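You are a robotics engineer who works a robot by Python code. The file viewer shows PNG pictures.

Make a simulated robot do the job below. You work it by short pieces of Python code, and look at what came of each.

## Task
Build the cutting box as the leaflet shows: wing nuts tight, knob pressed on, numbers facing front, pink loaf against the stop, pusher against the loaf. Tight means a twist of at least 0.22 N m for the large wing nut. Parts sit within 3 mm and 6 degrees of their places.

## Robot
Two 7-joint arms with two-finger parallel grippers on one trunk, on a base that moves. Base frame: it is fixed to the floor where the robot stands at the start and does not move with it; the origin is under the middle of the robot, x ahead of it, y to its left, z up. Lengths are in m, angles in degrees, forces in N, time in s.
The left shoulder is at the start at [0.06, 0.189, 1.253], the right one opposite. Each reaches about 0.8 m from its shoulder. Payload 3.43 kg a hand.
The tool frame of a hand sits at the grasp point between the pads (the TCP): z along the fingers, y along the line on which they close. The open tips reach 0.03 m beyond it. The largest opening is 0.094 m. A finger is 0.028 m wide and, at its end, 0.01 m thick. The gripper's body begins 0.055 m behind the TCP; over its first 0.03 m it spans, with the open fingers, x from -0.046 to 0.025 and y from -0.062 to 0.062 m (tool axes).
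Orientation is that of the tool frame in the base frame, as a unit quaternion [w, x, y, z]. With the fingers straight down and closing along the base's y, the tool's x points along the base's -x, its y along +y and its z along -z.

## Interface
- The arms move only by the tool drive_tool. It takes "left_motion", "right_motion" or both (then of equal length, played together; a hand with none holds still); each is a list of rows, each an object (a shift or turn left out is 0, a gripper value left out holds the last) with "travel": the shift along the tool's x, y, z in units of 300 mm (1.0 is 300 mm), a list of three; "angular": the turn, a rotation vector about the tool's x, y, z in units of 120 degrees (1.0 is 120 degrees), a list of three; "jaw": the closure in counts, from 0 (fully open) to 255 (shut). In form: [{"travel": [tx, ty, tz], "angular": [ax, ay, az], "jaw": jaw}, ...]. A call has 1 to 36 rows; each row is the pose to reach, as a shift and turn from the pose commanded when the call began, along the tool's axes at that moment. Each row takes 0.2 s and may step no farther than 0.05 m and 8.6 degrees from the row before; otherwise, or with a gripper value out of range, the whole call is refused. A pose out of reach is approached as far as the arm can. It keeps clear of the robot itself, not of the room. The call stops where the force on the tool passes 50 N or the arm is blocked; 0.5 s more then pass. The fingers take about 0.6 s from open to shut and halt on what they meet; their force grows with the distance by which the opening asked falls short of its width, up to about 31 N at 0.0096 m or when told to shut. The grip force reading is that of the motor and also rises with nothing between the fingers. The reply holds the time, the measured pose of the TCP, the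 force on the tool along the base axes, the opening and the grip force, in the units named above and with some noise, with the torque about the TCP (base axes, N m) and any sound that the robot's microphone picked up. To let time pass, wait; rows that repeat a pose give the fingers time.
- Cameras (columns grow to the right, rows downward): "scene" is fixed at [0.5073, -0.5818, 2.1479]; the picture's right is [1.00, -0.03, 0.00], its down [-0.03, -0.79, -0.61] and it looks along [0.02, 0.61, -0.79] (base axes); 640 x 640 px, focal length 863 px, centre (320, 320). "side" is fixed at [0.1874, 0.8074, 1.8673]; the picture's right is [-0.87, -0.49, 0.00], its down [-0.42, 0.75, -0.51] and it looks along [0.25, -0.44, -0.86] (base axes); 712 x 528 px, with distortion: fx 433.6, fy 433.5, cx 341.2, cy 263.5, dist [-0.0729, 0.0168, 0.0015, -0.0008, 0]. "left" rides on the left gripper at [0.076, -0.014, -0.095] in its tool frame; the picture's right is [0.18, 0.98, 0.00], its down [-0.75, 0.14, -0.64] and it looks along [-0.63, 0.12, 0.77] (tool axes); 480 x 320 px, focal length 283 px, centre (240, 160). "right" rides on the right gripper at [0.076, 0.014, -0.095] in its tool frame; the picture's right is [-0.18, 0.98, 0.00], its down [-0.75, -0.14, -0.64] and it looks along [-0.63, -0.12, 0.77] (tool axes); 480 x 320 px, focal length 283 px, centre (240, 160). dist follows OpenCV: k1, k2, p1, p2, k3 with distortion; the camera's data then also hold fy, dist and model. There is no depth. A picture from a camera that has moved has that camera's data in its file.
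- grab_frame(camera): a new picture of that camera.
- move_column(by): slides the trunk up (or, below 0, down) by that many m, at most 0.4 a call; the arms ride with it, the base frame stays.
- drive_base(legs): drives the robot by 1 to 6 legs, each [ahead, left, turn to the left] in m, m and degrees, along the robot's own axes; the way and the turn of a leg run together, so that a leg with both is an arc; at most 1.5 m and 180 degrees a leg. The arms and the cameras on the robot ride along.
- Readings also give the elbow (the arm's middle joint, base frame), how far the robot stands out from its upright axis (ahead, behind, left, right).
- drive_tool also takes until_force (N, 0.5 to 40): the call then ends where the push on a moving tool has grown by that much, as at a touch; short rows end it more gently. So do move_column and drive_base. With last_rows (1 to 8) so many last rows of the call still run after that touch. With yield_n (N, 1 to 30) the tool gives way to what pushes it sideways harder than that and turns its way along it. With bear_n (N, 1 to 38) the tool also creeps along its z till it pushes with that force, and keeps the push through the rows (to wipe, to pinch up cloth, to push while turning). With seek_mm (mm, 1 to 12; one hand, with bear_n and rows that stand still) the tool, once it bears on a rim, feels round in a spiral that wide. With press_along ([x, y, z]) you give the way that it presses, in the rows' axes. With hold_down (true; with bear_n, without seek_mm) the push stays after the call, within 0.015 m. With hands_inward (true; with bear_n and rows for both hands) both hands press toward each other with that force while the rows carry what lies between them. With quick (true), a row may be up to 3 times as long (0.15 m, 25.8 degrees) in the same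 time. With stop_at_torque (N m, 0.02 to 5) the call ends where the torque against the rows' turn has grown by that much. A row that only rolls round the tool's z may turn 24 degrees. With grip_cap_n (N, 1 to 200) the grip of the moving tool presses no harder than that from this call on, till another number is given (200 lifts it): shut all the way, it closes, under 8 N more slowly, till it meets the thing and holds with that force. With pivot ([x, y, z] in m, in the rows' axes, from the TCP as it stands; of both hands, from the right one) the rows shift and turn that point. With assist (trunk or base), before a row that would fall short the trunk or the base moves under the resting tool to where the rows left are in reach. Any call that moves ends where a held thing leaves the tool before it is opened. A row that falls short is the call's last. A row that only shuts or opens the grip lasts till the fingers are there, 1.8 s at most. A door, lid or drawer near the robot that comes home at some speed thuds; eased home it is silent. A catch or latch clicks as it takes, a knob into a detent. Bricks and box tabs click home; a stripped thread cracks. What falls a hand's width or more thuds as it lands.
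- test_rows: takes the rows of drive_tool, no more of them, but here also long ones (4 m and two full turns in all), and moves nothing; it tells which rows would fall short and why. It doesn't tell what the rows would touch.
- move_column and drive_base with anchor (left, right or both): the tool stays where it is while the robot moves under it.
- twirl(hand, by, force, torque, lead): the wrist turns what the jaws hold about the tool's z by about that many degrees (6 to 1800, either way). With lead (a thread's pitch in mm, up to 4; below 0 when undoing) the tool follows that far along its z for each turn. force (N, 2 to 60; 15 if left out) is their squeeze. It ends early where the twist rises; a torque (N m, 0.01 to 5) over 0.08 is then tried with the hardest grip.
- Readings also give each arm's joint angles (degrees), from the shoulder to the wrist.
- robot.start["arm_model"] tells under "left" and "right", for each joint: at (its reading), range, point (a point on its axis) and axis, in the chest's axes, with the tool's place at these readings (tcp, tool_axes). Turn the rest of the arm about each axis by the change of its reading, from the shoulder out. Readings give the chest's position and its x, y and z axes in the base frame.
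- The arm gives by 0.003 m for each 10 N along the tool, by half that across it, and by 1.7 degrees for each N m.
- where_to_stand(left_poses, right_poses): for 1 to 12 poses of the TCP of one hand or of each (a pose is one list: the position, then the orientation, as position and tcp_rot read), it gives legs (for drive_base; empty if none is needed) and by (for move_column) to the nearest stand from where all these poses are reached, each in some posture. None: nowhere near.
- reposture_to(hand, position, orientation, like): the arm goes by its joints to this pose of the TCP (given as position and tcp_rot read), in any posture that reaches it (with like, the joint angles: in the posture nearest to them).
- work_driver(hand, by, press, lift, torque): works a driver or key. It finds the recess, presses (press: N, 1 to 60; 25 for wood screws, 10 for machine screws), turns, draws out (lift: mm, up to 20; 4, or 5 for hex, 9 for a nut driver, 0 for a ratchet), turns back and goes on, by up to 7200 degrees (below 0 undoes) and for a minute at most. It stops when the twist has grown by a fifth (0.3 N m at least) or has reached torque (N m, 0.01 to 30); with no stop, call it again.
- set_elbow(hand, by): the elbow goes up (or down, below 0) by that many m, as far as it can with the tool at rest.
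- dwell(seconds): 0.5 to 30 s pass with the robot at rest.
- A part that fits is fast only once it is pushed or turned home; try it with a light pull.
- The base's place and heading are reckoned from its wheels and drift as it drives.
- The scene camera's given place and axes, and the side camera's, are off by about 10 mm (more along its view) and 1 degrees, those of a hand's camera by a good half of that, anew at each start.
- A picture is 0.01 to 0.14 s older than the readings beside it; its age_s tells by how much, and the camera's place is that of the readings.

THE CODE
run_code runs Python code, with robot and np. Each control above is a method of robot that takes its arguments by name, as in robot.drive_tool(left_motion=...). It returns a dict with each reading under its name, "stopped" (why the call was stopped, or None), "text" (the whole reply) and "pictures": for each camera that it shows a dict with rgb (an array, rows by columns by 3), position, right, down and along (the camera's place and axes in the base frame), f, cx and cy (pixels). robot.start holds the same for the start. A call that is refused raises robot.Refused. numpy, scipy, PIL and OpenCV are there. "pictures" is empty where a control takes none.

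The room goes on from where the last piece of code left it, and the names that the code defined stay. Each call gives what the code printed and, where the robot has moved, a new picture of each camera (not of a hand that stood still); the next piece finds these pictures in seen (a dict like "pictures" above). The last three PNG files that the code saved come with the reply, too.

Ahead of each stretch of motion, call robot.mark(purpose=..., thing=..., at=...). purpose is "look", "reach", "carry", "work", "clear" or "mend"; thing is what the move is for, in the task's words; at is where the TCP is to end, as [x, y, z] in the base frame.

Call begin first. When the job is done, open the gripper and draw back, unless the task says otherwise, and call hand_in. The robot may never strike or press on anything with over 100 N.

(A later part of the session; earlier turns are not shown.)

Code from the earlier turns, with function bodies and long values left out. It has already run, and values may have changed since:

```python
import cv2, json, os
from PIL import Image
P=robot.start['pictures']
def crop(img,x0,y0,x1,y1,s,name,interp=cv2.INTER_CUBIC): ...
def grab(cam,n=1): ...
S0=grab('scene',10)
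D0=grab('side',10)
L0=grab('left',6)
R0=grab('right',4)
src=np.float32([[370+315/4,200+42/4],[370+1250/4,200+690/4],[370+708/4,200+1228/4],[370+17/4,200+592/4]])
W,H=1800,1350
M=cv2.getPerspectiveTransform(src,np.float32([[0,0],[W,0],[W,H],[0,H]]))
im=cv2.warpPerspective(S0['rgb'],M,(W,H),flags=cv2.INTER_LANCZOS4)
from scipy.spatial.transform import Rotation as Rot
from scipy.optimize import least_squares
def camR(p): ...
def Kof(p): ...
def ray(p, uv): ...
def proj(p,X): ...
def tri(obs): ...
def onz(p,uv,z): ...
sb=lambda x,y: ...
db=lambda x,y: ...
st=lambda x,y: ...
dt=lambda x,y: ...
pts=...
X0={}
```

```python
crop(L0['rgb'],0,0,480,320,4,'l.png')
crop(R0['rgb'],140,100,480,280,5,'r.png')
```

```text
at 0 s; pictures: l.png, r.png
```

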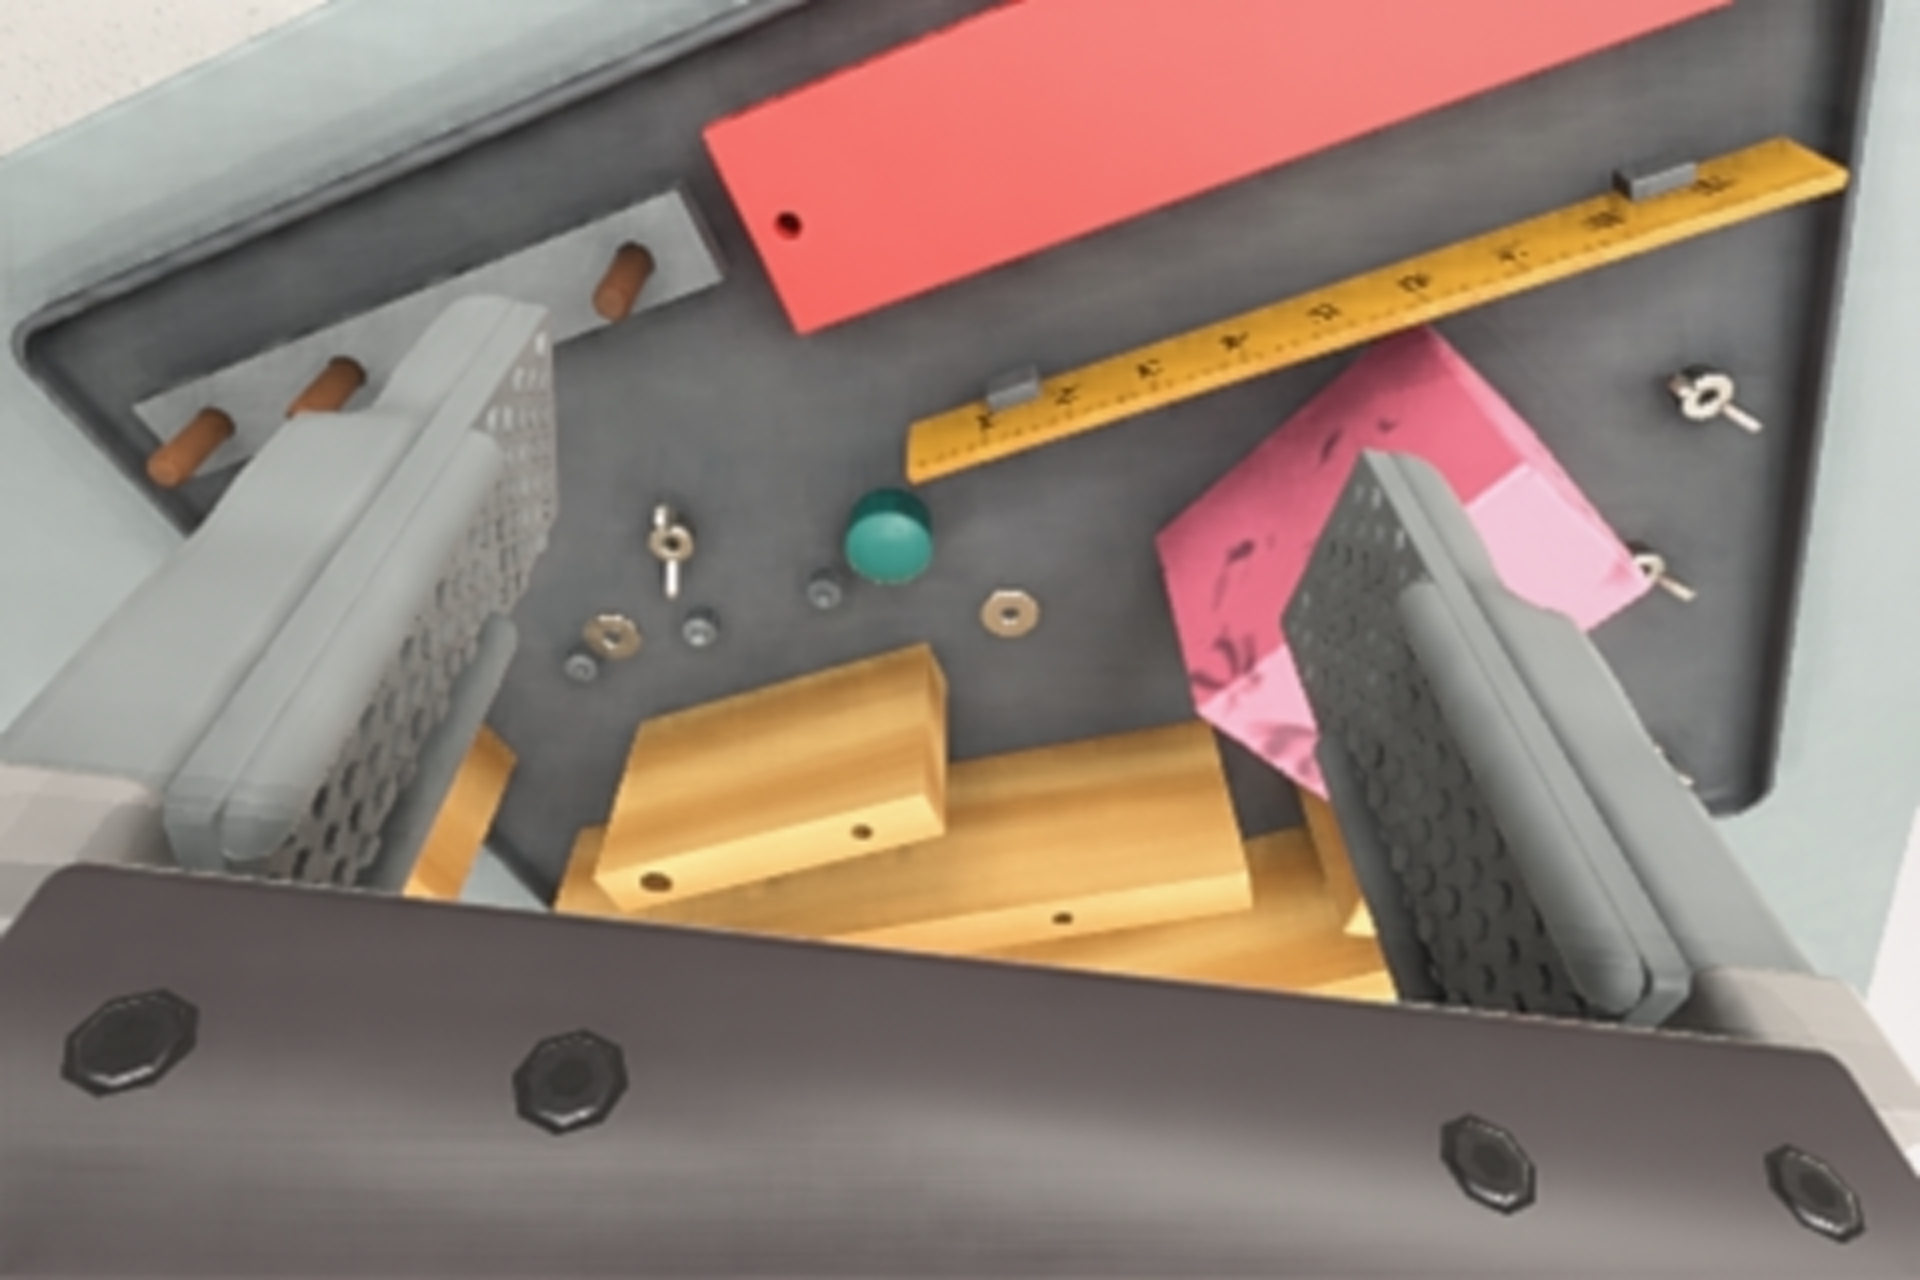

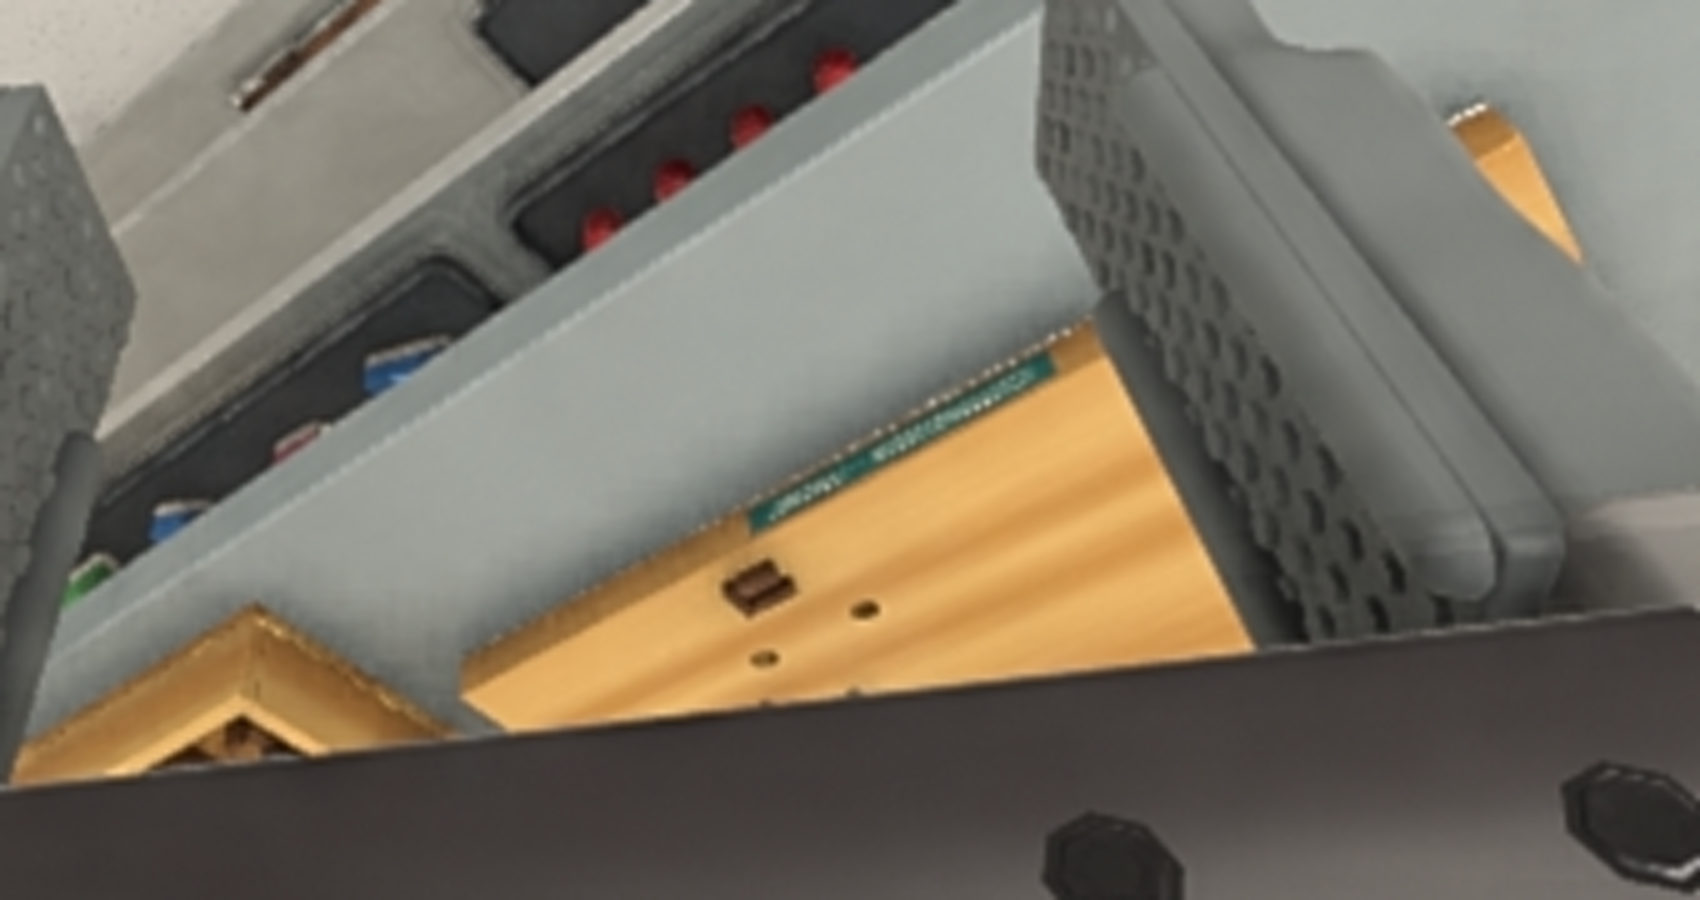

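```python
lt=lambda x,y:(x/4,y/4)
rt=lambda x,y:(140+x/5,100+y/5)
OB=[]
for k,(a,b) in pts.items():
    OB+= [('scene',k,a),('side',k,b)]
for k,a in {'w1':(1010,613),'w2':(612,636),'nut1':(671,543),'nut2':(1650,568),'SW1big':(656,881),'SW1sm':(861,831),'LW2sm':(1062,917),'dw4':(165,469),'linR':(788,224),'nut3':(1708,398),'loafB':(1197,712),'loafC':(1527,463),'g1':(824,592),'g2':(700,632),'g3':(581,668),'dw1':(611,302),'linBR':(803,335),'linFR':(704,133)}.items():
    OB.append(('left',k,lt(*a)))
for k,a in {'h_FL':(864,609),'h_FR':(764,658),'c_FR':(463,692)}.items(): OB.append(('right',k,rt(*a)))
OB+=[('scene','linR',st(376,656)),('side','nut3',dt(550,1069)),('side','c_FR',db(690,256)),('scene','g1',st(647,624)),('scene','g2',st(698,690)),('scene','g3',st(750,755)),('side','g1',dt(595,453)),('side','g2',dt(595,363)),('side','g3',dt(594,274)),('scene','dw1',st(408,694)),('scene','linBR',st(439,642)),('scene','linFR',st(333,695)),('side','linBR',dt(789,510))]
C0={'scene':S0,'side':D0,'left':L0,'right':R0}
def corr(p,x):
    q=dict(p); R=camR(p)@Rot.from_rotvec(x[3:]).as_matrix()
    q['position']=np.array(p['position'])+camR(p)@x[:3]; q['right'],q['down'],q['along']=R.T; return q
names=sorted(set(o[1] for o in OB)); 
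Xi=np.array([tri([(C0[c],uv) for c,k,uv in OB if k==n])[0] for n in names])
cn=list(C0)
groups=[['c_FL','c_BL','c_BR','c_FR','h_FL','h_FR','h_BL','h_BR'],['LW1big','LW1sm','LW2big','LW2sm','SW1big','SW1sm','SW2big','SW2sm'],['w1','w2','w3','w4'],['sFLt','sBLt','sFRt','sBRt']]
def res(x):
    cs={c:corr(C0[c],x[6*i:6*i+6]) for i,c in enumerate(cn)}
    X=dict(zip(names,x[24:].reshape(-1,3))); r=[]
    for c,k,uv in OB: r+=list((proj(cs[c],X[k])[0]-uv)/0.5)
    for i,c in enumerate(cn):
        s=1 if i<2 else 0.55
        r+=list(x[6*i:6*i+3]/(np.array([0.007,0.007,0.012])*s))+list(x[6*i+3:6*i+6]/(np.radians(0.7)*s))
    for g in groups:
        z=np.array([X[k][2] for k in g]); r+=list((z-z.mean())/0.0003)
    return np.array(r)
sol=least_squares(res,np.r_[np.zeros(24),Xi.ravel()],loss='soft_l1',f_scale=2,x_scale=0.01)
x=sol.x
for i,c in enumerate(cn): print(c,x[6*i:6*i+3]*1000,np.degrees(x[6*i+3:6*i+6]))
X1=dict(zip(names,x[24:].reshape(-1,3)))
r=res(x)[:2*len(OB)].reshape(-1,2)*0.5
print('rms',r.std(), [(OB[i][:2],r[i].round(1)) for i in range(len(OB)) if np.abs(r[i]).max()>1])
C1={c:corr(C0[c],x[6*i:6*i+6]) for i,c in enumerate(cn)}
d=X1['c_BL']-X1['c_BR']; th=np.arctan2(d[1],d[0])-np.pi/2; print(np.degrees(th))
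Rt=Rot.from_euler('z',th).as_matrix()
for k in names: print(k,X1[k],Rt.T@X1[k])
```

```text
scene [ 2.0512 -7.9549 -0.8726] [0.3707 0.7987 0.1695]
side [-0.3461 -1.3739  3.7283] [-0.2935  0.2042 -0.2136]
left [-0.3805  0.5717  0.5972] [ 0.025   0.1934 -0.156 ]
right [-1.1866 -2.1268  0.4989] [ 0.2201 -0.116   0.0396]
rms 0.17253990660368085 [(('scene', 'loafB'), array([-0.7,  1.1]))]
30.71634507135816
LW1big [0.4567 0.7567 0.9462] [0.7791 0.4172 0.9462]
LW1sm [0.5544 0.6137 0.9462] [0.79   0.2444 0.9462]
LW2big [0.5461 0.4213 0.9462] [0.6847 0.0833 0.9462]
LW2sm [0.4735 0.5784 0.9462] [0.7025 0.2554 0.9462]
SW1big [0.4794 0.4403 0.9462] [0.6371 0.1336 0.9462]
SW1sm [0.4415 0.5042 0.9462] [0.6371 0.2079 0.9462]
SW2big [0.4332 0.3075 0.9462] [0.5295 0.0431 0.9462]
SW2sm [0.4936 0.3502 0.9462] [0.6033 0.049  0.9462]
c_BL [0.6766 0.2202 0.8894] [ 0.6942 -0.1563  0.8894]
c_BR [ 0.8786 -0.1198  0.8894] [ 0.6942 -0.5518  0.8894]
c_FL [0.5078 0.1194 0.8894] [ 0.4976 -0.1567  0.8894]
c_FR [ 0.7071 -0.2192  0.8894] [ 0.4959 -0.5496  0.8894]
dw1 [0.2943 0.4182 0.9101] [0.4666 0.2092 0.9101]
dw3 [0.3443 0.336  0.9118] [0.4676 0.113  0.9118]
dw4 [0.3676 0.2957 0.911 ] [0.4671 0.0665 0.911 ]
g1 [0.4004 0.4815 0.879 ] [0.5901 0.2094 0.879 ]
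g2 [0.4251 0.4407 0.8794] [0.5906 0.1617 0.8794]
g3 [0.4494 0.3998 0.8805] [0.5906 0.1142 0.8805]
h_BL [ 0.7523 -0.022   0.8894] [ 0.6355 -0.4032  0.8894]
h_BR [ 0.7751 -0.0604  0.8894] [ 0.6355 -0.4478  0.8894]
h_FL [ 0.6838 -0.0633  0.8894] [ 0.5556 -0.4037  0.8894]
h_FR [ 0.7063 -0.1014  0.8894] [ 0.5554 -0.448   0.8894]
knob [0.3726 0.4997 0.8876] [0.5756 0.2392 0.8876]
linBR [0.3037 0.4654 0.89  ] [0.4988 0.245  0.89  ]
linFR [0.2557 0.4361 0.8887] [0.4426 0.2443 0.8887]
linL [0.1463 0.6702 0.8898] [0.4681 0.5014 0.8898]
linR [0.2742 0.4586 0.8889] [0.47   0.2542 0.8889]
loafA [0.3879 0.6378 0.9565] [0.6593 0.3501 0.9565]
loafB [0.3624 0.5883 0.9567] [0.612  0.3206 0.9567]
loafC [0.2714 0.6375 0.9566] [0.5589 0.4094 0.9566]
loafD [0.2994 0.6831 0.9597] [0.6063 0.4343 0.9597]
nut1 [0.3883 0.43   0.8805] [0.5535 0.1713 0.8805]
nut2 [0.3379 0.7496 0.8809] [0.6733 0.4718 0.8809]
nut3 [0.2774 0.7311 0.8804] [0.6119 0.4869 0.8804]
pinL [0.607  0.1448 0.8922] [ 0.5958 -0.1856  0.8922]
pinR [ 0.7333 -0.0679  0.8918] [ 0.5957 -0.4329  0.8918]
pushpin [0.4304 0.6951 0.9674] [0.725  0.3777 0.9674]
sBLb [0.6646 0.1269 0.889 ] [ 0.6362 -0.2304  0.889 ]
sBLt [0.6639 0.1269 0.9735] [ 0.6356 -0.23    0.9735]
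sBRb [ 0.8134 -0.1254  0.889 ] [ 0.6352 -0.5233  0.889 ]
sBRt [ 0.8129 -0.1245  0.9735] [ 0.6353 -0.5223  0.9735]
sFLb [0.5956 0.0853 0.8891] [ 0.5556 -0.2309  0.8891]
sFLt [0.5952 0.086  0.9735] [ 0.5556 -0.2301  0.9735]
sFRb [ 0.7442 -0.1665  0.8893] [ 0.5548 -0.5232  0.8893]
sFRt [ 0.7439 -0.1649  0.9735] [ 0.5553 -0.5217  0.9735]
stop1 [0.5776 0.4849 0.9654] [0.7442 0.1219 0.9654]
stop2 [0.5978 0.4607 0.9655] [0.7493 0.0907 0.9655]
w1 [0.401  0.5464 0.8741] [0.6238 0.265  0.8741]
w2 [0.4374 0.4094 0.8741] [0.5851 0.1286 0.8741]
w3 [0.3621 0.3558 0.8741] [0.493  0.1209 0.8741]
w4 [0.6132 0.4263 0.8741] [0.745  0.0533 0.8741]
at 0 s; pictures: none, as the robot has not moved
```

```python
TH=th
def T2B(a,l,z): return Rt@np.array([a,l,z],float)
def ortho(p,z,a0,a1,l0,l1,s=2000,grid=0.05,name=None,F=None):
    # picture: up = +a, right = -l
    W=int((l1-l0)*s);H=int((a1-a0)*s)
    ll,aa=np.meshgrid(l1-(np.arange(W)+.5)/s,a1-(np.arange(H)+.5)/s)
    Xs=np.stack([aa.ravel(),ll.ravel(),np.full(aa.size,z)],1)@Rt.T
    if F is not None: Xs=F(Xs)
    uv=proj(p,Xs).astype(np.float32)-0.5
    im=cv2.remap(p['rgb'],uv[:,0].reshape(H,W),uv[:,1].reshape(H,W),cv2.INTER_CUBIC)
    if grid:
        for a in np.arange(np.ceil(a0/grid)*grid,a1,grid):
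            y=int((a1-a)*s); cv2.line(im,(0,y),(12,y),(255,255,0),1); cv2.putText(im,'%.3f'%a,(14,y+4),0,0.45,(255,255,0),1)
            for l in np.arange(np.ceil(l0/grid)*grid,l1,grid):
                cv2.drawMarker(im,(int((l1-l)*s),y),(0,255,255),0,7,1)
        for l in np.arange(np.ceil(l0/grid)*grid,l1,grid):
            xx=int((l1-l)*s); cv2.putText(im,'%.3f'%l,(xx-20,12),0,0.45,(255,255,0),1)
    if name: Image.fromarray(im).save(name)
    return im
ortho(C1['scene'],0.873,0.35,0.85,-0.02,0.6,name='o1.png');
ortho(C1['side'],0.873,0.35,0.85,-0.02,0.6,name='o2.png');
crop(D0['rgb'],380,230,600,430,5,'b.png')
for uv in [(57,222),(330,640)]: print(Rt.T@onz(C1['scene'],uv,0.87))
for uv in [(430,503),(378,30)]: print(Rt.T@onz(C1['side'],uv,0.87))
for uv in [(375,347),(547,507),(449,210)]: print('leaf',Rt.T@onz(C1['scene'],uv,0.87))
print(Rt.T@tri([(C1['scene'],(449,210.5)),(C1['side'],(184,195))])[0],Rt.T@tri([(C1['scene'],(375,348)),(C1['side'],(269,247))])[0])
```

```text
[0.3891 0.5839 0.87  ]
[ 0.3898 -0.4294  0.87  ]
[0.3867 0.5869 0.87  ]
[ 0.3871 -1.0614  0.87  ]
leaf [ 0.7542 -0.0328  0.87  ]
leaf [ 0.8014 -0.4453  0.87  ]
leaf [1.092  0.1727 0.87  ]
[ 0.902  -0.0136  1.1263] [ 0.7515 -0.0362  0.8728]
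at 0 s; pictures: o1.png, o2.png, b.png
```

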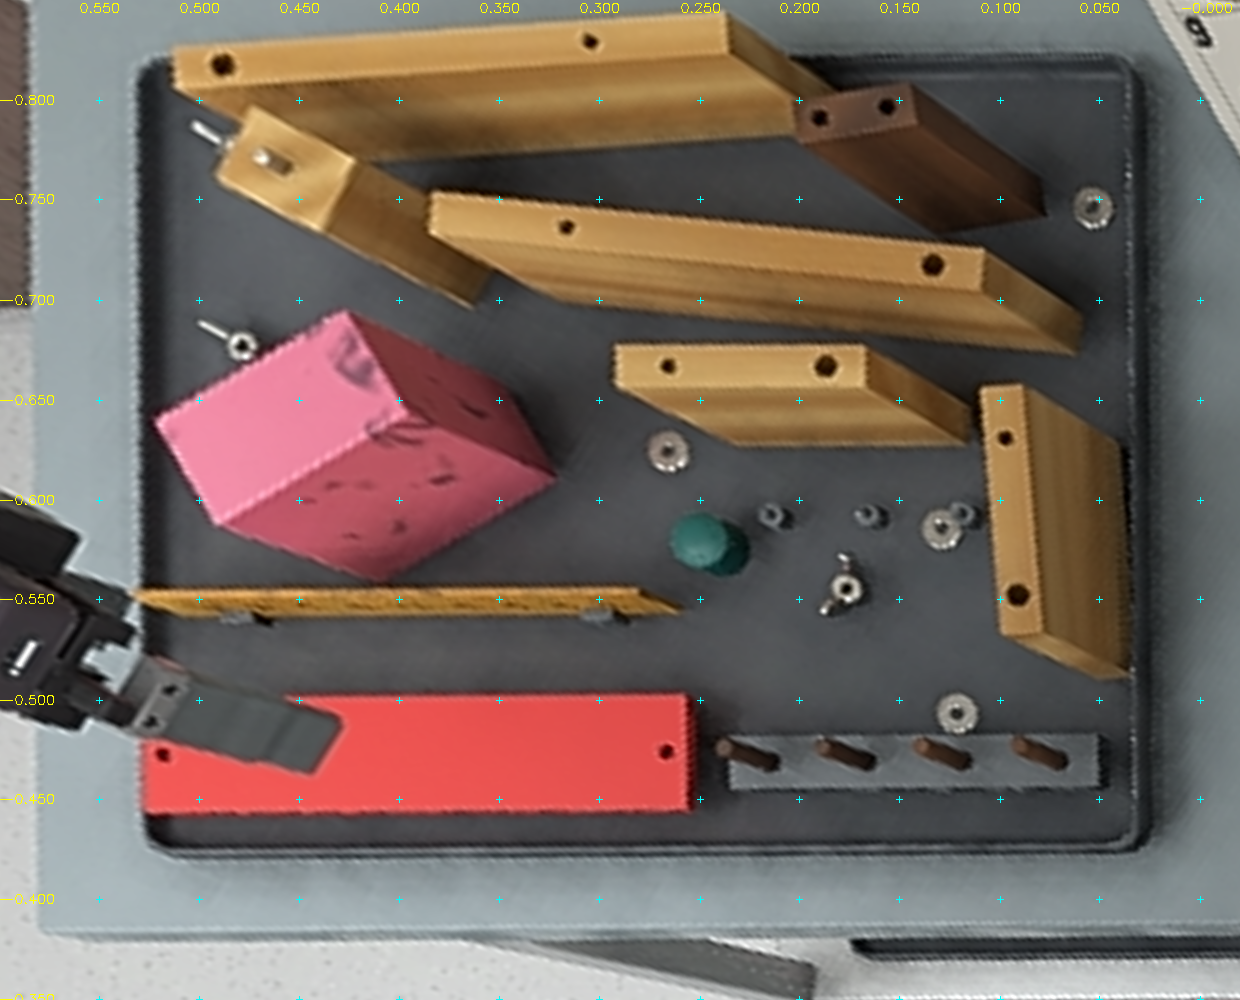

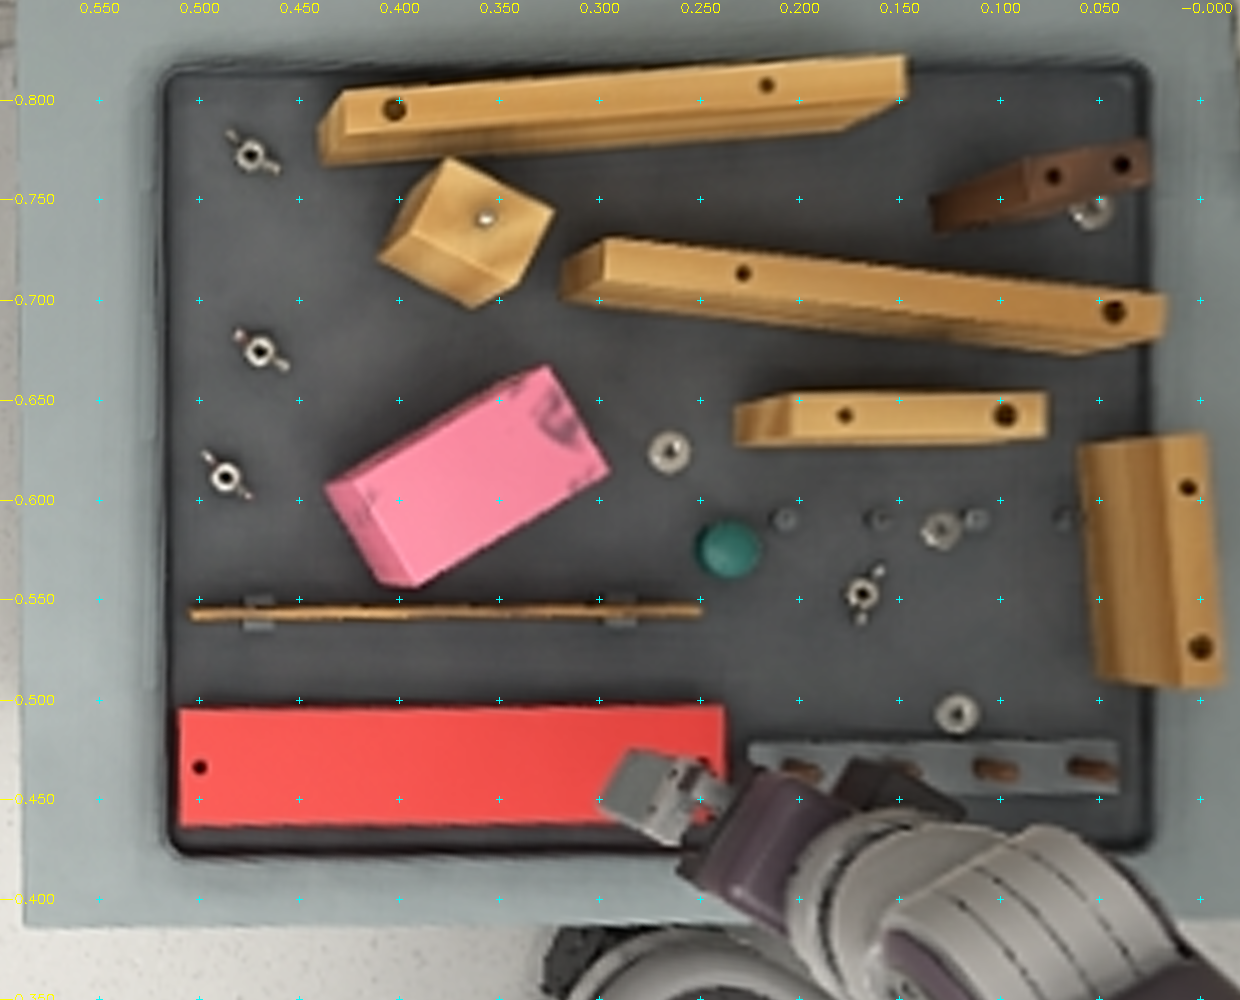

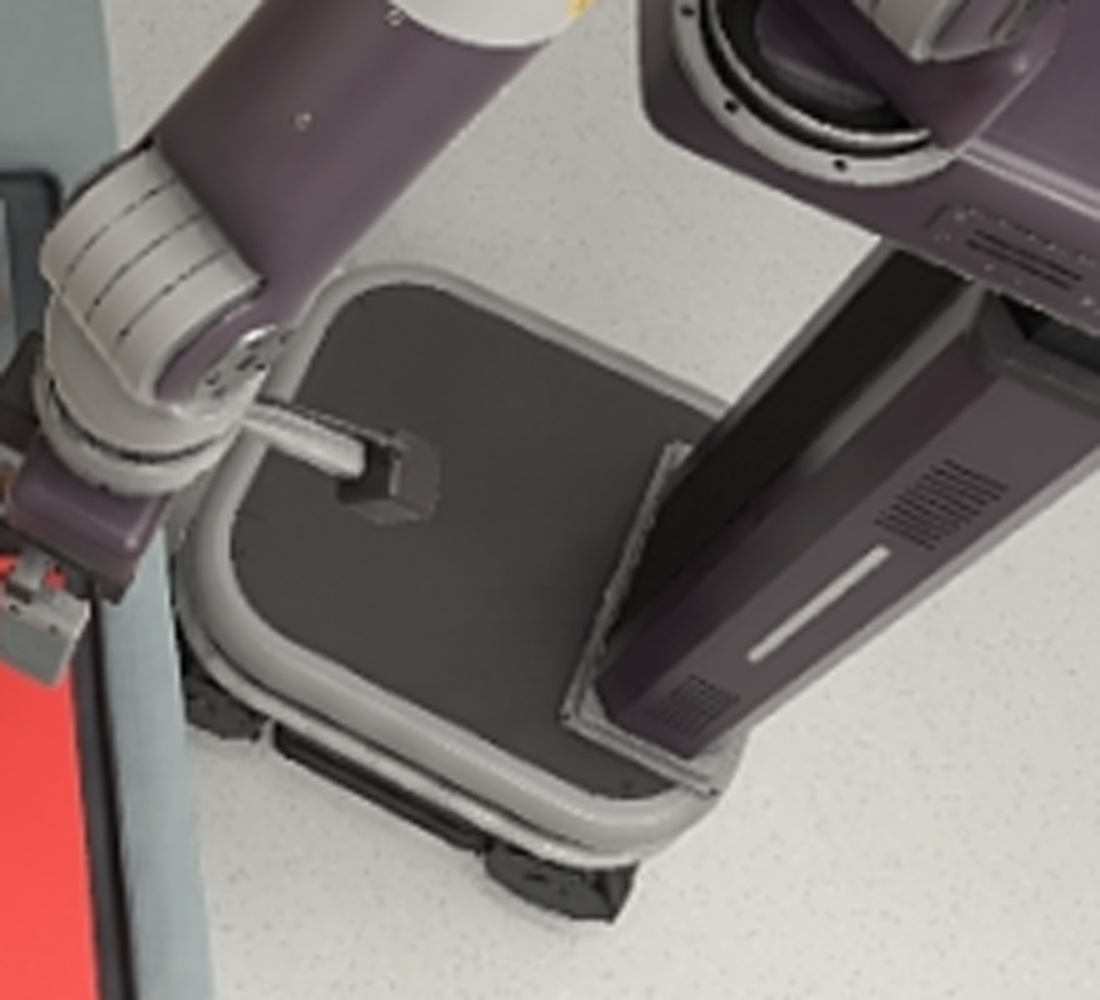

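```python
Rsave=Rt; Rt=np.eye(3)
ims=[]
for z in (0.2,0.26):
    a=ortho(C1['scene'],z,-0.3,0.45,-0.35,0.4,s=900,grid=0.1); b=ortho(C1['side'],z,-0.3,0.45,-0.35,0.4,s=900,grid=0.1)
    ims.append(np.hstack([a,b]))
Rt=Rsave
Image.fromarray(np.vstack(ims)).save('b.png')
a=cv2.resize(S0['rgb'][440:610,30:200],None,fx=5,fy=5,interpolation=cv2.INTER_CUBIC)
b=cv2.resize(S0['rgb'][100:270,30:200],None,fx=5,fy=5,interpolation=cv2.INTER_CUBIC)
Image.fromarray(np.hstack([a,b])).save('g.png')
r=robot.grab_frame(camera='left'); print(r.keys()); print(r['text'])
for i in range(5):
    r=robot.grab_frame(camera='left'); p=r['pictures']['left']; print(p['position'],p['along'],p['right'],r.get('left_position'))
```

```text
dict_keys(['stopped', 'text', 'taken', 'pictures'])
taken
[0.1612 0.4829 1.1846] [ 0.6303  0.1175 -0.7675] [-0.1842  0.9829 -0.0007] None
[0.1612 0.4829 1.1846] [ 0.6303  0.1175 -0.7675] [-0.1842  0.9829 -0.0007] None
[0.1612 0.4829 1.1846] [ 0.6303  0.1175 -0.7675] [-0.1842  0.9829 -0.0007] None
[0.1612 0.4829 1.1846] [ 0.6303  0.1175 -0.7675] [-0.1842  0.9829 -0.0007] None
[0.1612 0.4829 1.1846] [ 0.6303  0.1175 -0.7675] [-0.1842  0.9829 -0.0007] None
at 0 s; pictures: b.png, g.png
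```

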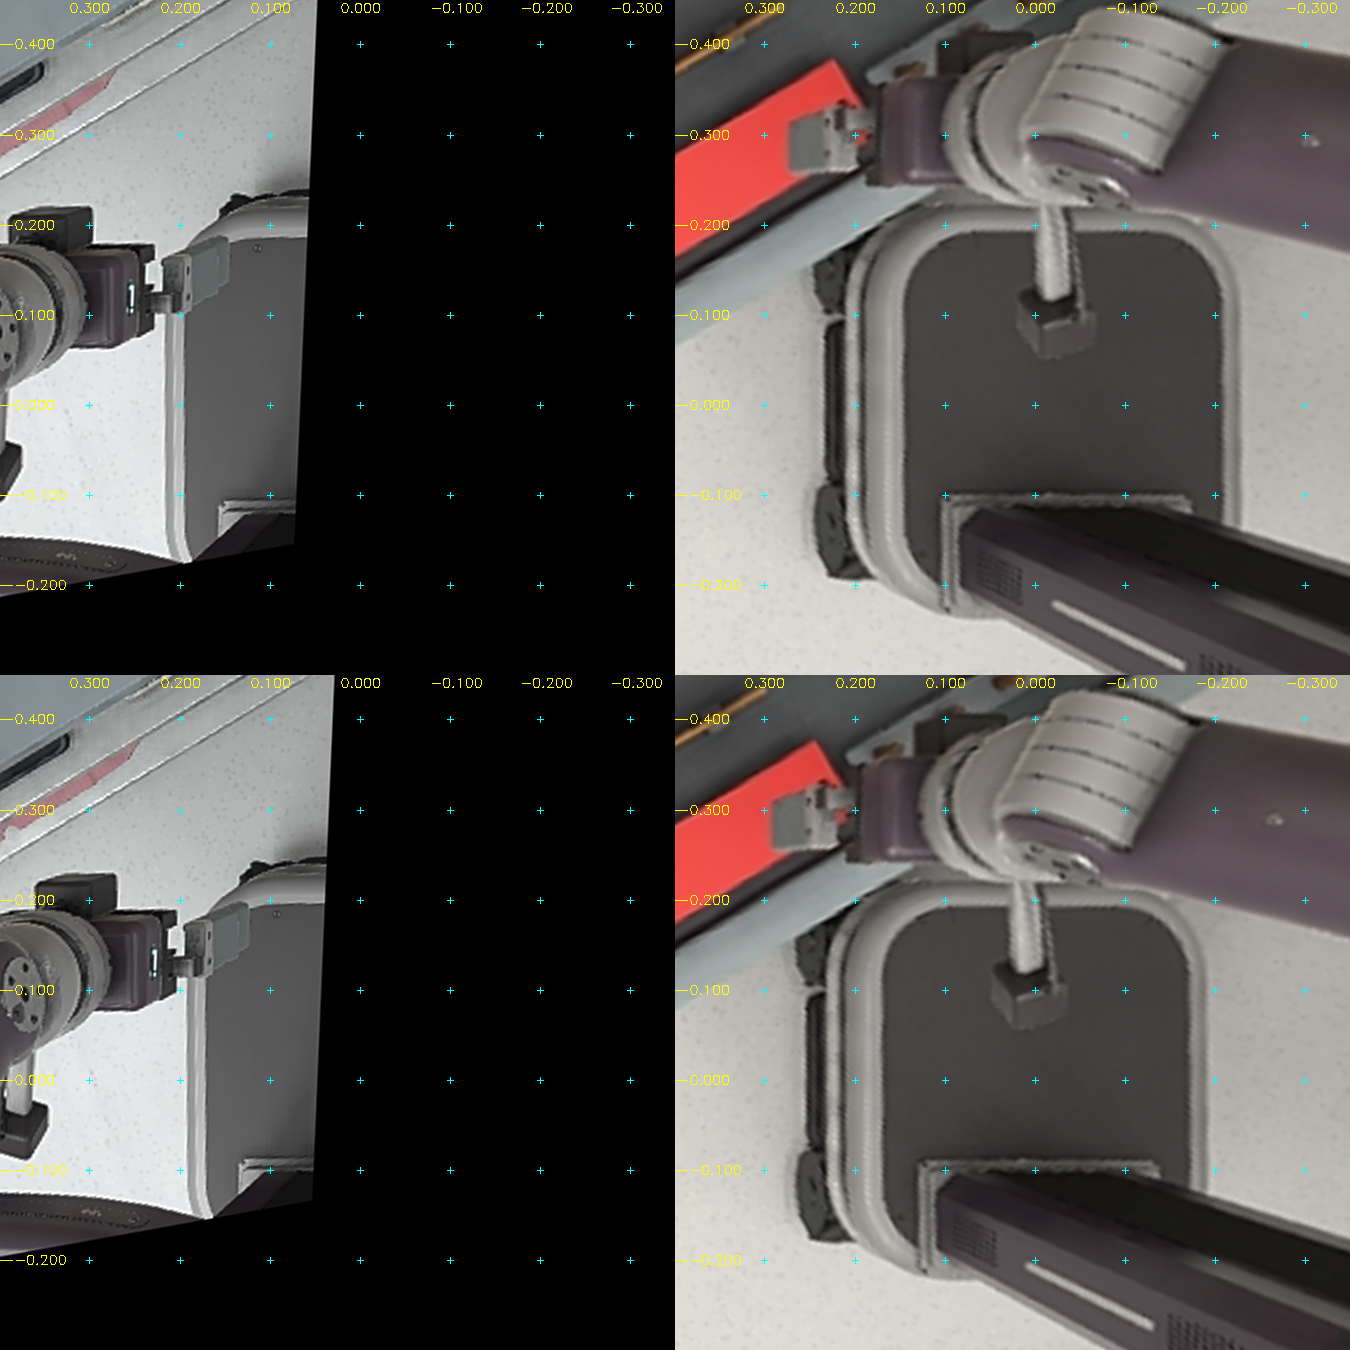

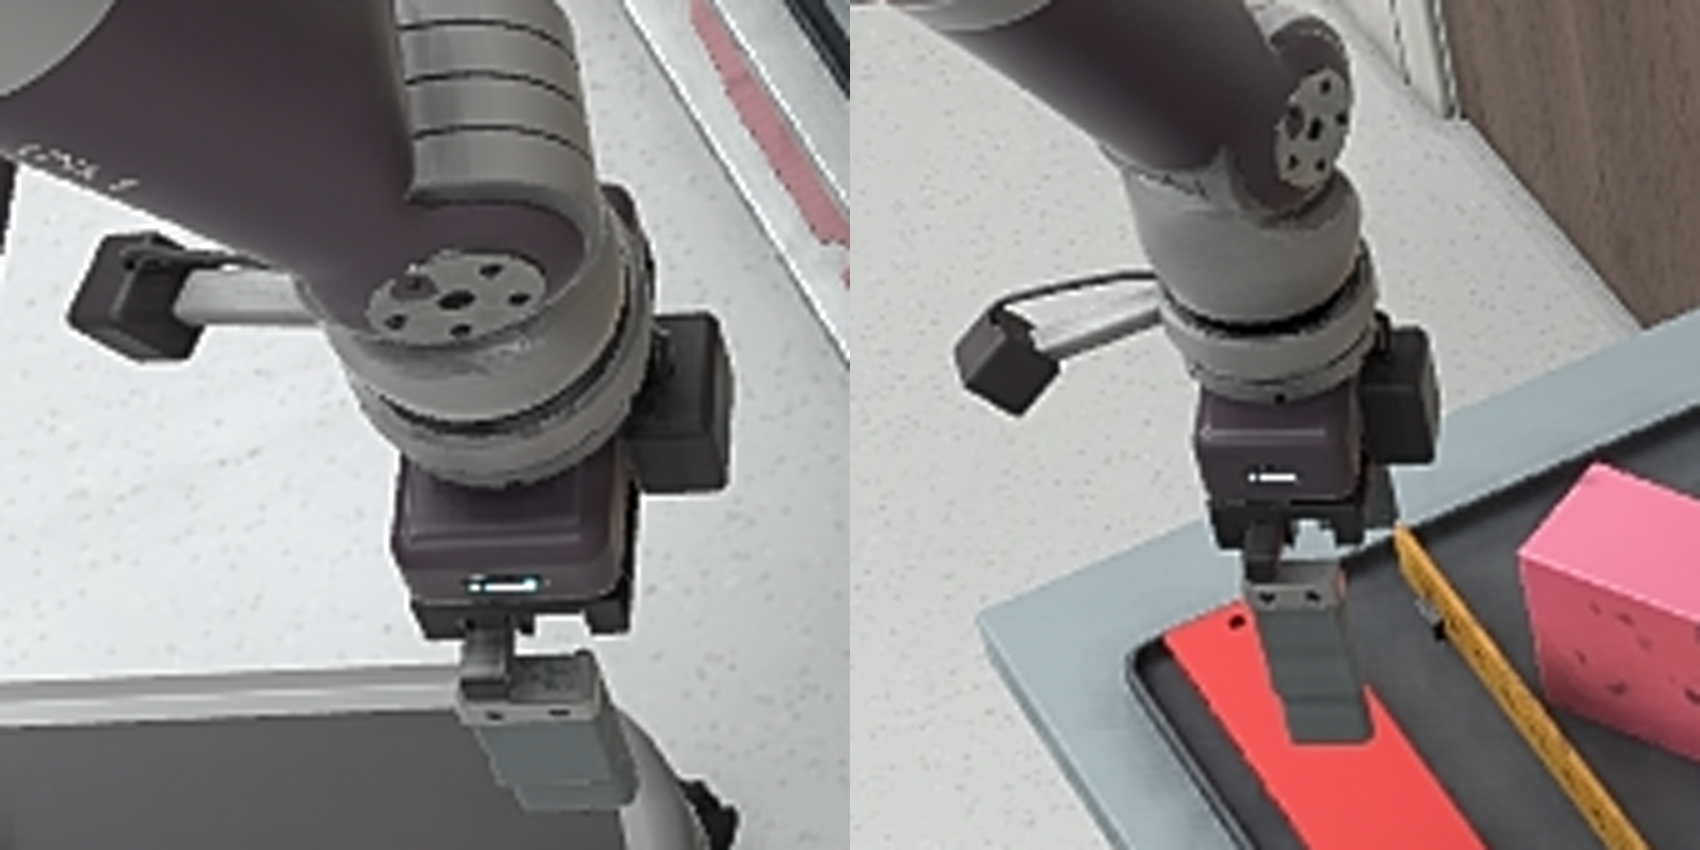

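```python
LOG=[]
ST={k:v for k,v in robot.start.items() if k!='pictures'}
def upd(r,show=True,tag=''):
    for k,v in r.items():
        if k not in('pictures','text'): ST[k]=v
    LOG.append((tag,{k:v for k,v in r.items() if k!='pictures'}))
    if show:
        p,R=tcp()
        print(tag,'| t',ST['clock'],'stop:',r.get('stopped'),'| T',p,'c %.2f tilt'%cang(R),np.degrees(R[:2,2]).round(2),'F',np.round(WR.T@np.array(ST['left_wrist_force']),1),'M',np.round(WR.T@np.array(ST['left_ft_torque']),2),'w',ST['left_grip_width'],'g',ST['left_finger_force'],'j7',ST['left_joint angles'][6])
        extra=[l for l in r['text'].split('\n') if l.split(':')[0] not in ST or l.startswith('stopped')]
        if extra: print('   ',extra)
    return r
# bench frame T -> odometry frame:  x_odo = WR@x_T + Wt
WR=Rt.copy(); Wt=np.zeros(3)
def q2R(q): return Rot.from_quat([q[1],q[2],q[3],q[0]]).as_matrix()
def tcp_odo(h='left'): return np.array(ST[h+'_position'],float),q2R(ST[h+'_tcp_rot'])
def tcp(h='left'):
    p,R=tcp_odo(h); return WR.T@(p-Wt),WR.T@R
def cang(R): return np.degrees(np.arctan2(R[1,0],R[0,0]))%360
def Rc(c):
    c=np.radians(c); x=np.array([np.cos(c),np.sin(c),0]); z=np.array([0,0,-1.]); return np.array([x,np.cross(z,x),z]).T
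def mark(purpose,thing,pT):
    robot.mark(purpose=purpose,thing=thing,at=[round(float(v),4) for v in WR@np.array(pT,float)+Wt])
def baseT():
    x,y,h=ST['robot x, y, heading']; p=WR.T@(np.array([x,y,0])-Wt); return p[0],p[1],h-np.degrees(np.arctan2(WR[1,0],WR[0,0]))
print(baseT(),tcp())
a,l,h=baseT()
dT=np.array([0.06-a,-0.211-l,0]); dB=Rot.from_euler('z',-h,degrees=True).apply(dT); turn=-45-h
print(dB,turn)
# a leg with a turn is an arc: find the body-frame way that gives this chord
t=np.radians(turn); V=np.array([[np.sin(t),-(1-np.cos(t))],[1-np.cos(t),np.sin(t)]])/t
leg=np.linalg.solve(V,dB[:2]); print(leg)
for s in np.linspace(0,1,6):
    ts=t*s+1e-9; Vs=np.array([[np.sin(ts),-(1-np.cos(ts))],[1-np.cos(ts),np.sin(ts)]])/t
    print(Rot.from_euler('z',h,degrees=True).apply(np.r_[Vs@leg,0])[:2]+[a,l])
# if the leg were read as a plain chord instead:
print('alt',Rot.from_euler('z',h,degrees=True).apply(np.r_[leg,0])[:2]+[a,l])
```

```text
(np.float64(-0.0024906312333127538), np.float64(0.0008981960029119423), np.float64(-30.71634507135816)) (array([0.4603, 0.3082, 1.0912]), array([[-0.8597,  0.5108, -0.001 ],
       [ 0.5108,  0.8597, -0.0017],
       [ 0.    , -0.002 , -1.    ]]))
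[ 0.162  -0.1503  0.    ] -14.283654928641841
[ 0.1798 -0.1293]
[-0.0025  0.0009]
[ 0.0142 -0.0401]
[ 0.0288 -0.0819]
[ 0.0414 -0.1244]
[ 0.0518 -0.1675]
[ 0.06  -0.211]
alt [ 0.0861 -0.2021]
at 0 s; pictures: none, as the robot has not moved
```

```python
mark('reach','red liner strip',[0.58,-0.025,1.011])
r=upd(robot.drive_base(legs=[[0.176,-0.131,-14.3]]),tag='drive'); print(r['text'])
V1=grab('left',4); V1['tcp']=tcp_odo()
r=upd(robot.move_column(by=-0.08),tag='col'); print(r['text'])
V2=grab('left',4); V2['tcp']=tcp_odo()
print(baseT())
crop(V1['rgb'],0,0,480,320,3,'v1.png')
```

```text
drive | t 2.3 stop: None | T [ 0.5821 -0.0268  1.0909] c 134.81 tilt [-0.09  0.07] F [-0.1 -0.1  0.3] M [-0.01  0.01  0.02] w 0.0939 g 0.1 j7 -60.1
clock: 2.3
left_position: [0.5141, 0.2743, 1.0909]
left_tcp_rot: [-0.001, 0.126, 0.992, 0.0]
left_wrist_force: [0.0, -0.1, 0.3]
left_ft_torque: [-0.01, 0.0, 0.02]
left_grip_width: 0.0939
left_finger_force: 0.1
left_joint angles: [60.1, 18.7, 21.1, 106.6, 0.0, 33.7, -60.1]
left_elbow: [0.3866, 0.1452, 1.4997]
right_position: [0.4384, -0.3561, 1.1273]
right_tcp_rot: [-0.001, 0.126, 0.992, -0.001]
right_wrist_force: [-0.9, 0.5, -0.3]
right_ft_torque: [-0.01, 0.0, 0.02]
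right_grip_width: 0.0943
right_finger_force: 0.0
right_joint angles: [-12.4, 3.8, 17.6, 127.4, -0.1, 31.3, 12.5]
right_elbow: [0.2683, -0.3502, 1.5484]
trunk travel left (down, up): [-0.825, 0.165]
robot x, y, heading: [0.1563, -0.1474, -14.7]
stands out: [0.374, 0.264, 0.562, 0.266]
chest position: [0.1584, -0.1492, 1.2529]
chest axes: [[0.9681, -0.2506, -0.0005], [0.2506, 0.9681, -0.0011], [0.0007, 0.001, 1.0]]
col | t 3.9 stop: None | T [ 0.5801 -0.0257  1.0117] c 134.81 tilt [-0.09  0.07] F [ 0.4  0.  -1.3] M [-0.    0.01  0.02] w 0.0939 g 0.1 j7 -60.1
clock: 3.9
left_position: [0.5119, 0.2742, 1.0117]
left_tcp_rot: [-0.001, 0.126, 0.992, 0.0]
left_wrist_force: [0.3, 0.2, -1.3]
left_ft_torque: [-0.01, 0.01, 0.02]
left_grip_width: 0.0939
left_finger_force: 0.1
left_joint angles: [60.1, 18.7, 21.2, 106.6, 0.0, 33.6, -60.1]
left_elbow: [0.3882, 0.144, 1.4244]
right_position: [0.4375, -0.3569, 1.0469]
right_tcp_rot: [-0.001, 0.126, 0.992, -0.001]
right_wrist_force: [1.2, -0.2, 0.6]
right_ft_torque: [-0.02, -0.02, 0.0]
right_grip_width: 0.0943
right_finger_force: 0.1
right_joint angles: [-12.4, 3.8, 17.9, 127.4, -0.1, 31.0, 12.5]
right_elbow: [0.2685, -0.3507, 1.4687]
trunk travel left (down, up): [-0.745, 0.245]
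robot x, y, heading: [0.1562, -0.1473, -14.7]
stands out: [0.373, 0.264, 0.562, 0.266]
chest position: [0.1587, -0.1488, 1.1729]
chest axes: [[0.9681, -0.2506, -0.0006], [0.2506, 0.9681, -0.001], [0.0008, 0.0008, 1.0]]
(np.float64(0.05904706891823865), np.float64(-0.20641989645420514), np.float64(-45.41634507135816))
at 4 s; pictures: scene, right, left, side, v1.png
```

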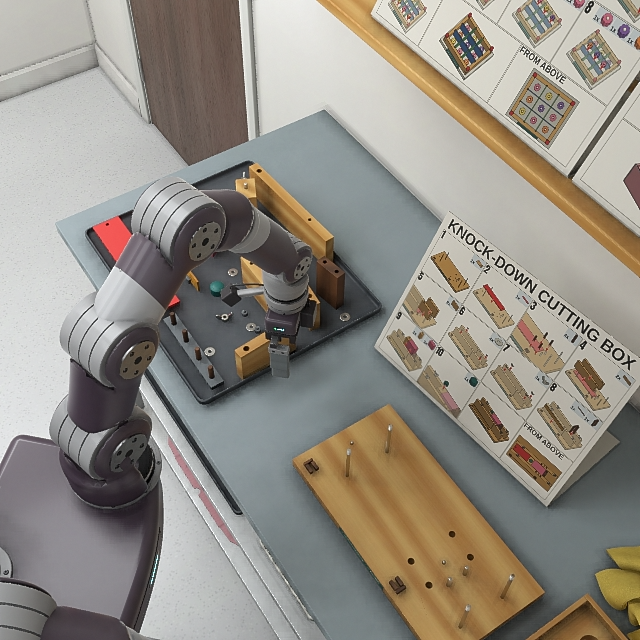

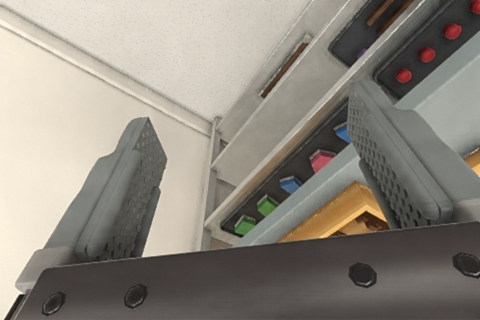

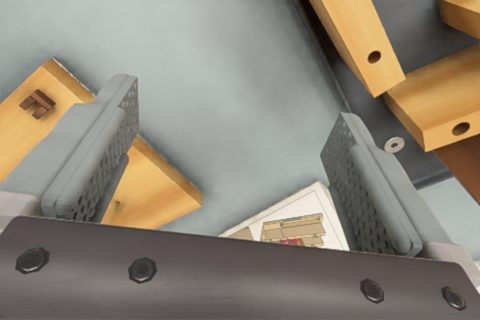

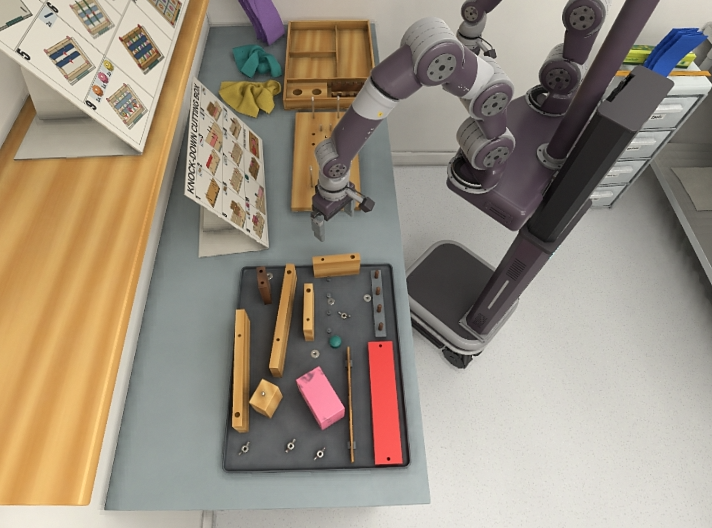

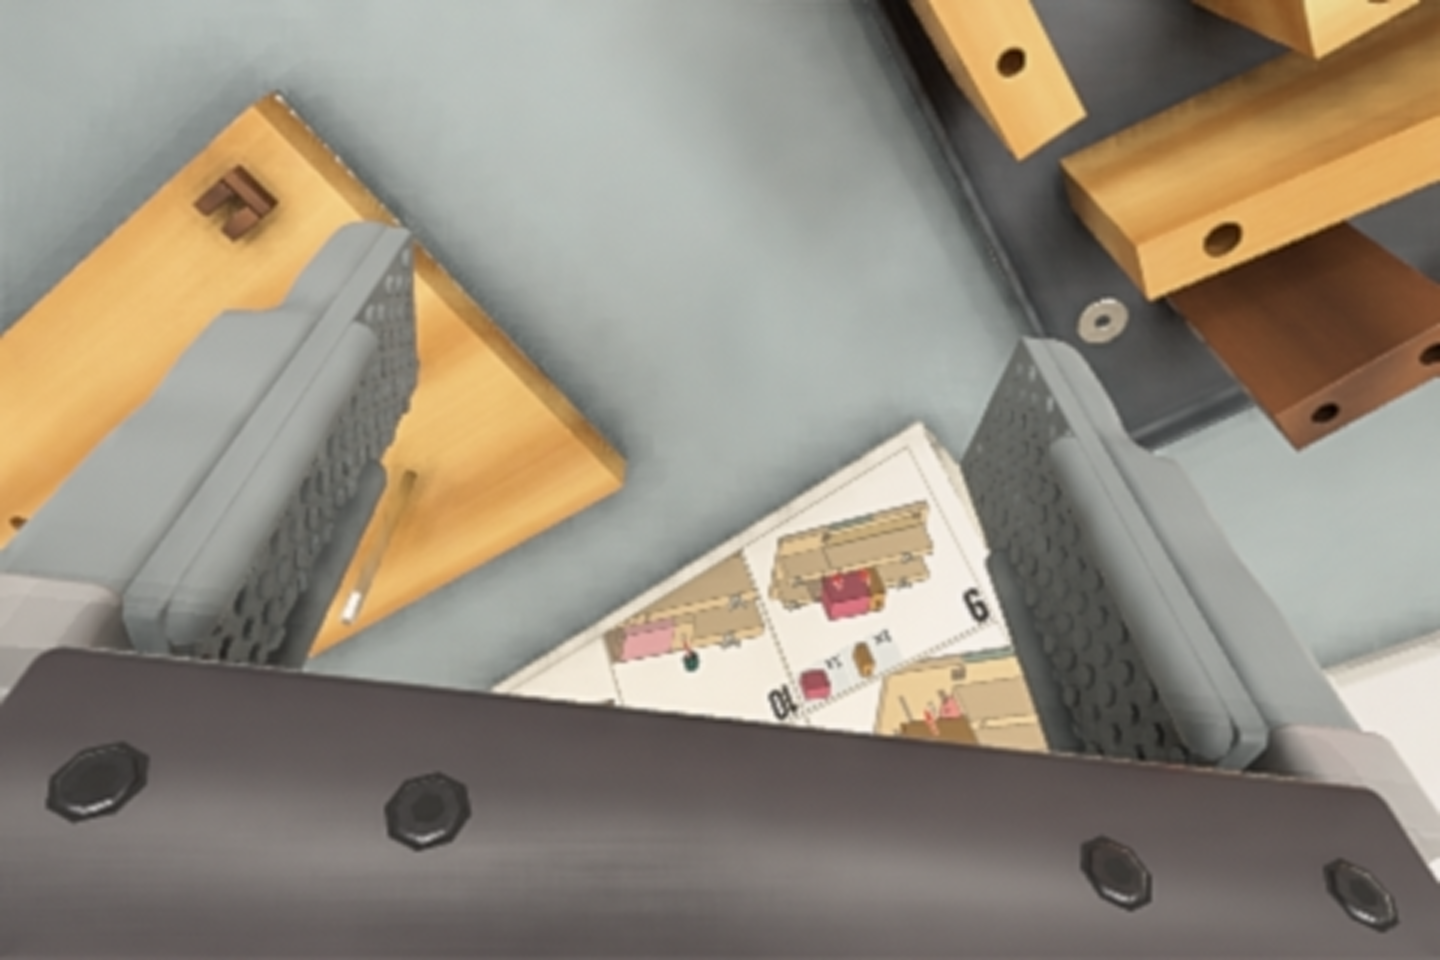

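```python
for V in (L0,V1,V2): print(V['position'],V['right'],V['along'])
def mount(V,p,R): return R.T@(np.array(V['position'])-p), R.T@camR(V)
m0=mount(L0,np.array(robot.start['left_position']),q2R(robot.start['left_tcp_rot']))
for V in (V1,V2):
    m=mount(V,*V['tcp']); print(m[0],np.degrees(Rot.from_matrix(m0[1].T@m[1]).as_rotvec()))
print(m0)
print(seen['left']['position'])
D1=grab('side',6); S1=grab('scene',6)
def overlay(p,P,s=3,name='ov.png',box=None):
    x0,y0,x1,y1=box or (0,0,p['rgb'].shape[1],p['rgb'].shape[0])
    im=cv2.resize(p['rgb'][y0:y1,x0:x1],None,fx=s,fy=s,interpolation=cv2.INTER_CUBIC)
    for k,X in P.items():
        if ((X-p['position'])@p['along'])<0.02: continue
        u=(proj(p,X)[0]-[x0,y0])*s
        if 0<=u[0]<im.shape[1] and 0<=u[1]<im.shape[0]:
            cv2.drawMarker(im,(int(u[0]),int(u[1])),(0,255,0),0,9,1); 
            if not k.startswith('_'): cv2.putText(im,k,(int(u[0])+6,int(u[1])-5),0,0.4,(0,255,255),1)
    if name: Image.fromarray(im).save(name)
    return im
overlay(corr(V1,x[12:18]),X1,3,'v1.png'); overlay(corr(V2,x[12:18]),X1,3,'v2.png');
```

```text
[0.1612 0.4829 1.1846] [-0.1842  0.9829 -0.0007] [ 0.6303  0.1175 -0.7675]
[0.4358 0.2773 1.1845] [ 0.0674  0.9978 -0.0014] [ 0.6398 -0.0442 -0.7673]
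[0.4346 0.2774 1.105 ] [ 0.068   0.9977 -0.0014] [ 0.6389 -0.0446 -0.768 ]
[ 0.0767 -0.0167 -0.0934] [-0.1096 -0.1184 -0.1016]
[ 0.0758 -0.0163 -0.0931] [-0.0444 -0.1427 -0.0753]
(array([ 0.0771, -0.0174, -0.0934]), array([[ 0.1842, -0.7542, -0.6303],
       [ 0.9829,  0.1405,  0.1191],
       [-0.0012, -0.6414,  0.7672]]))
[0.4346 0.2774 1.105 ]
at 4 s; pictures: v1.png, v2.png
```

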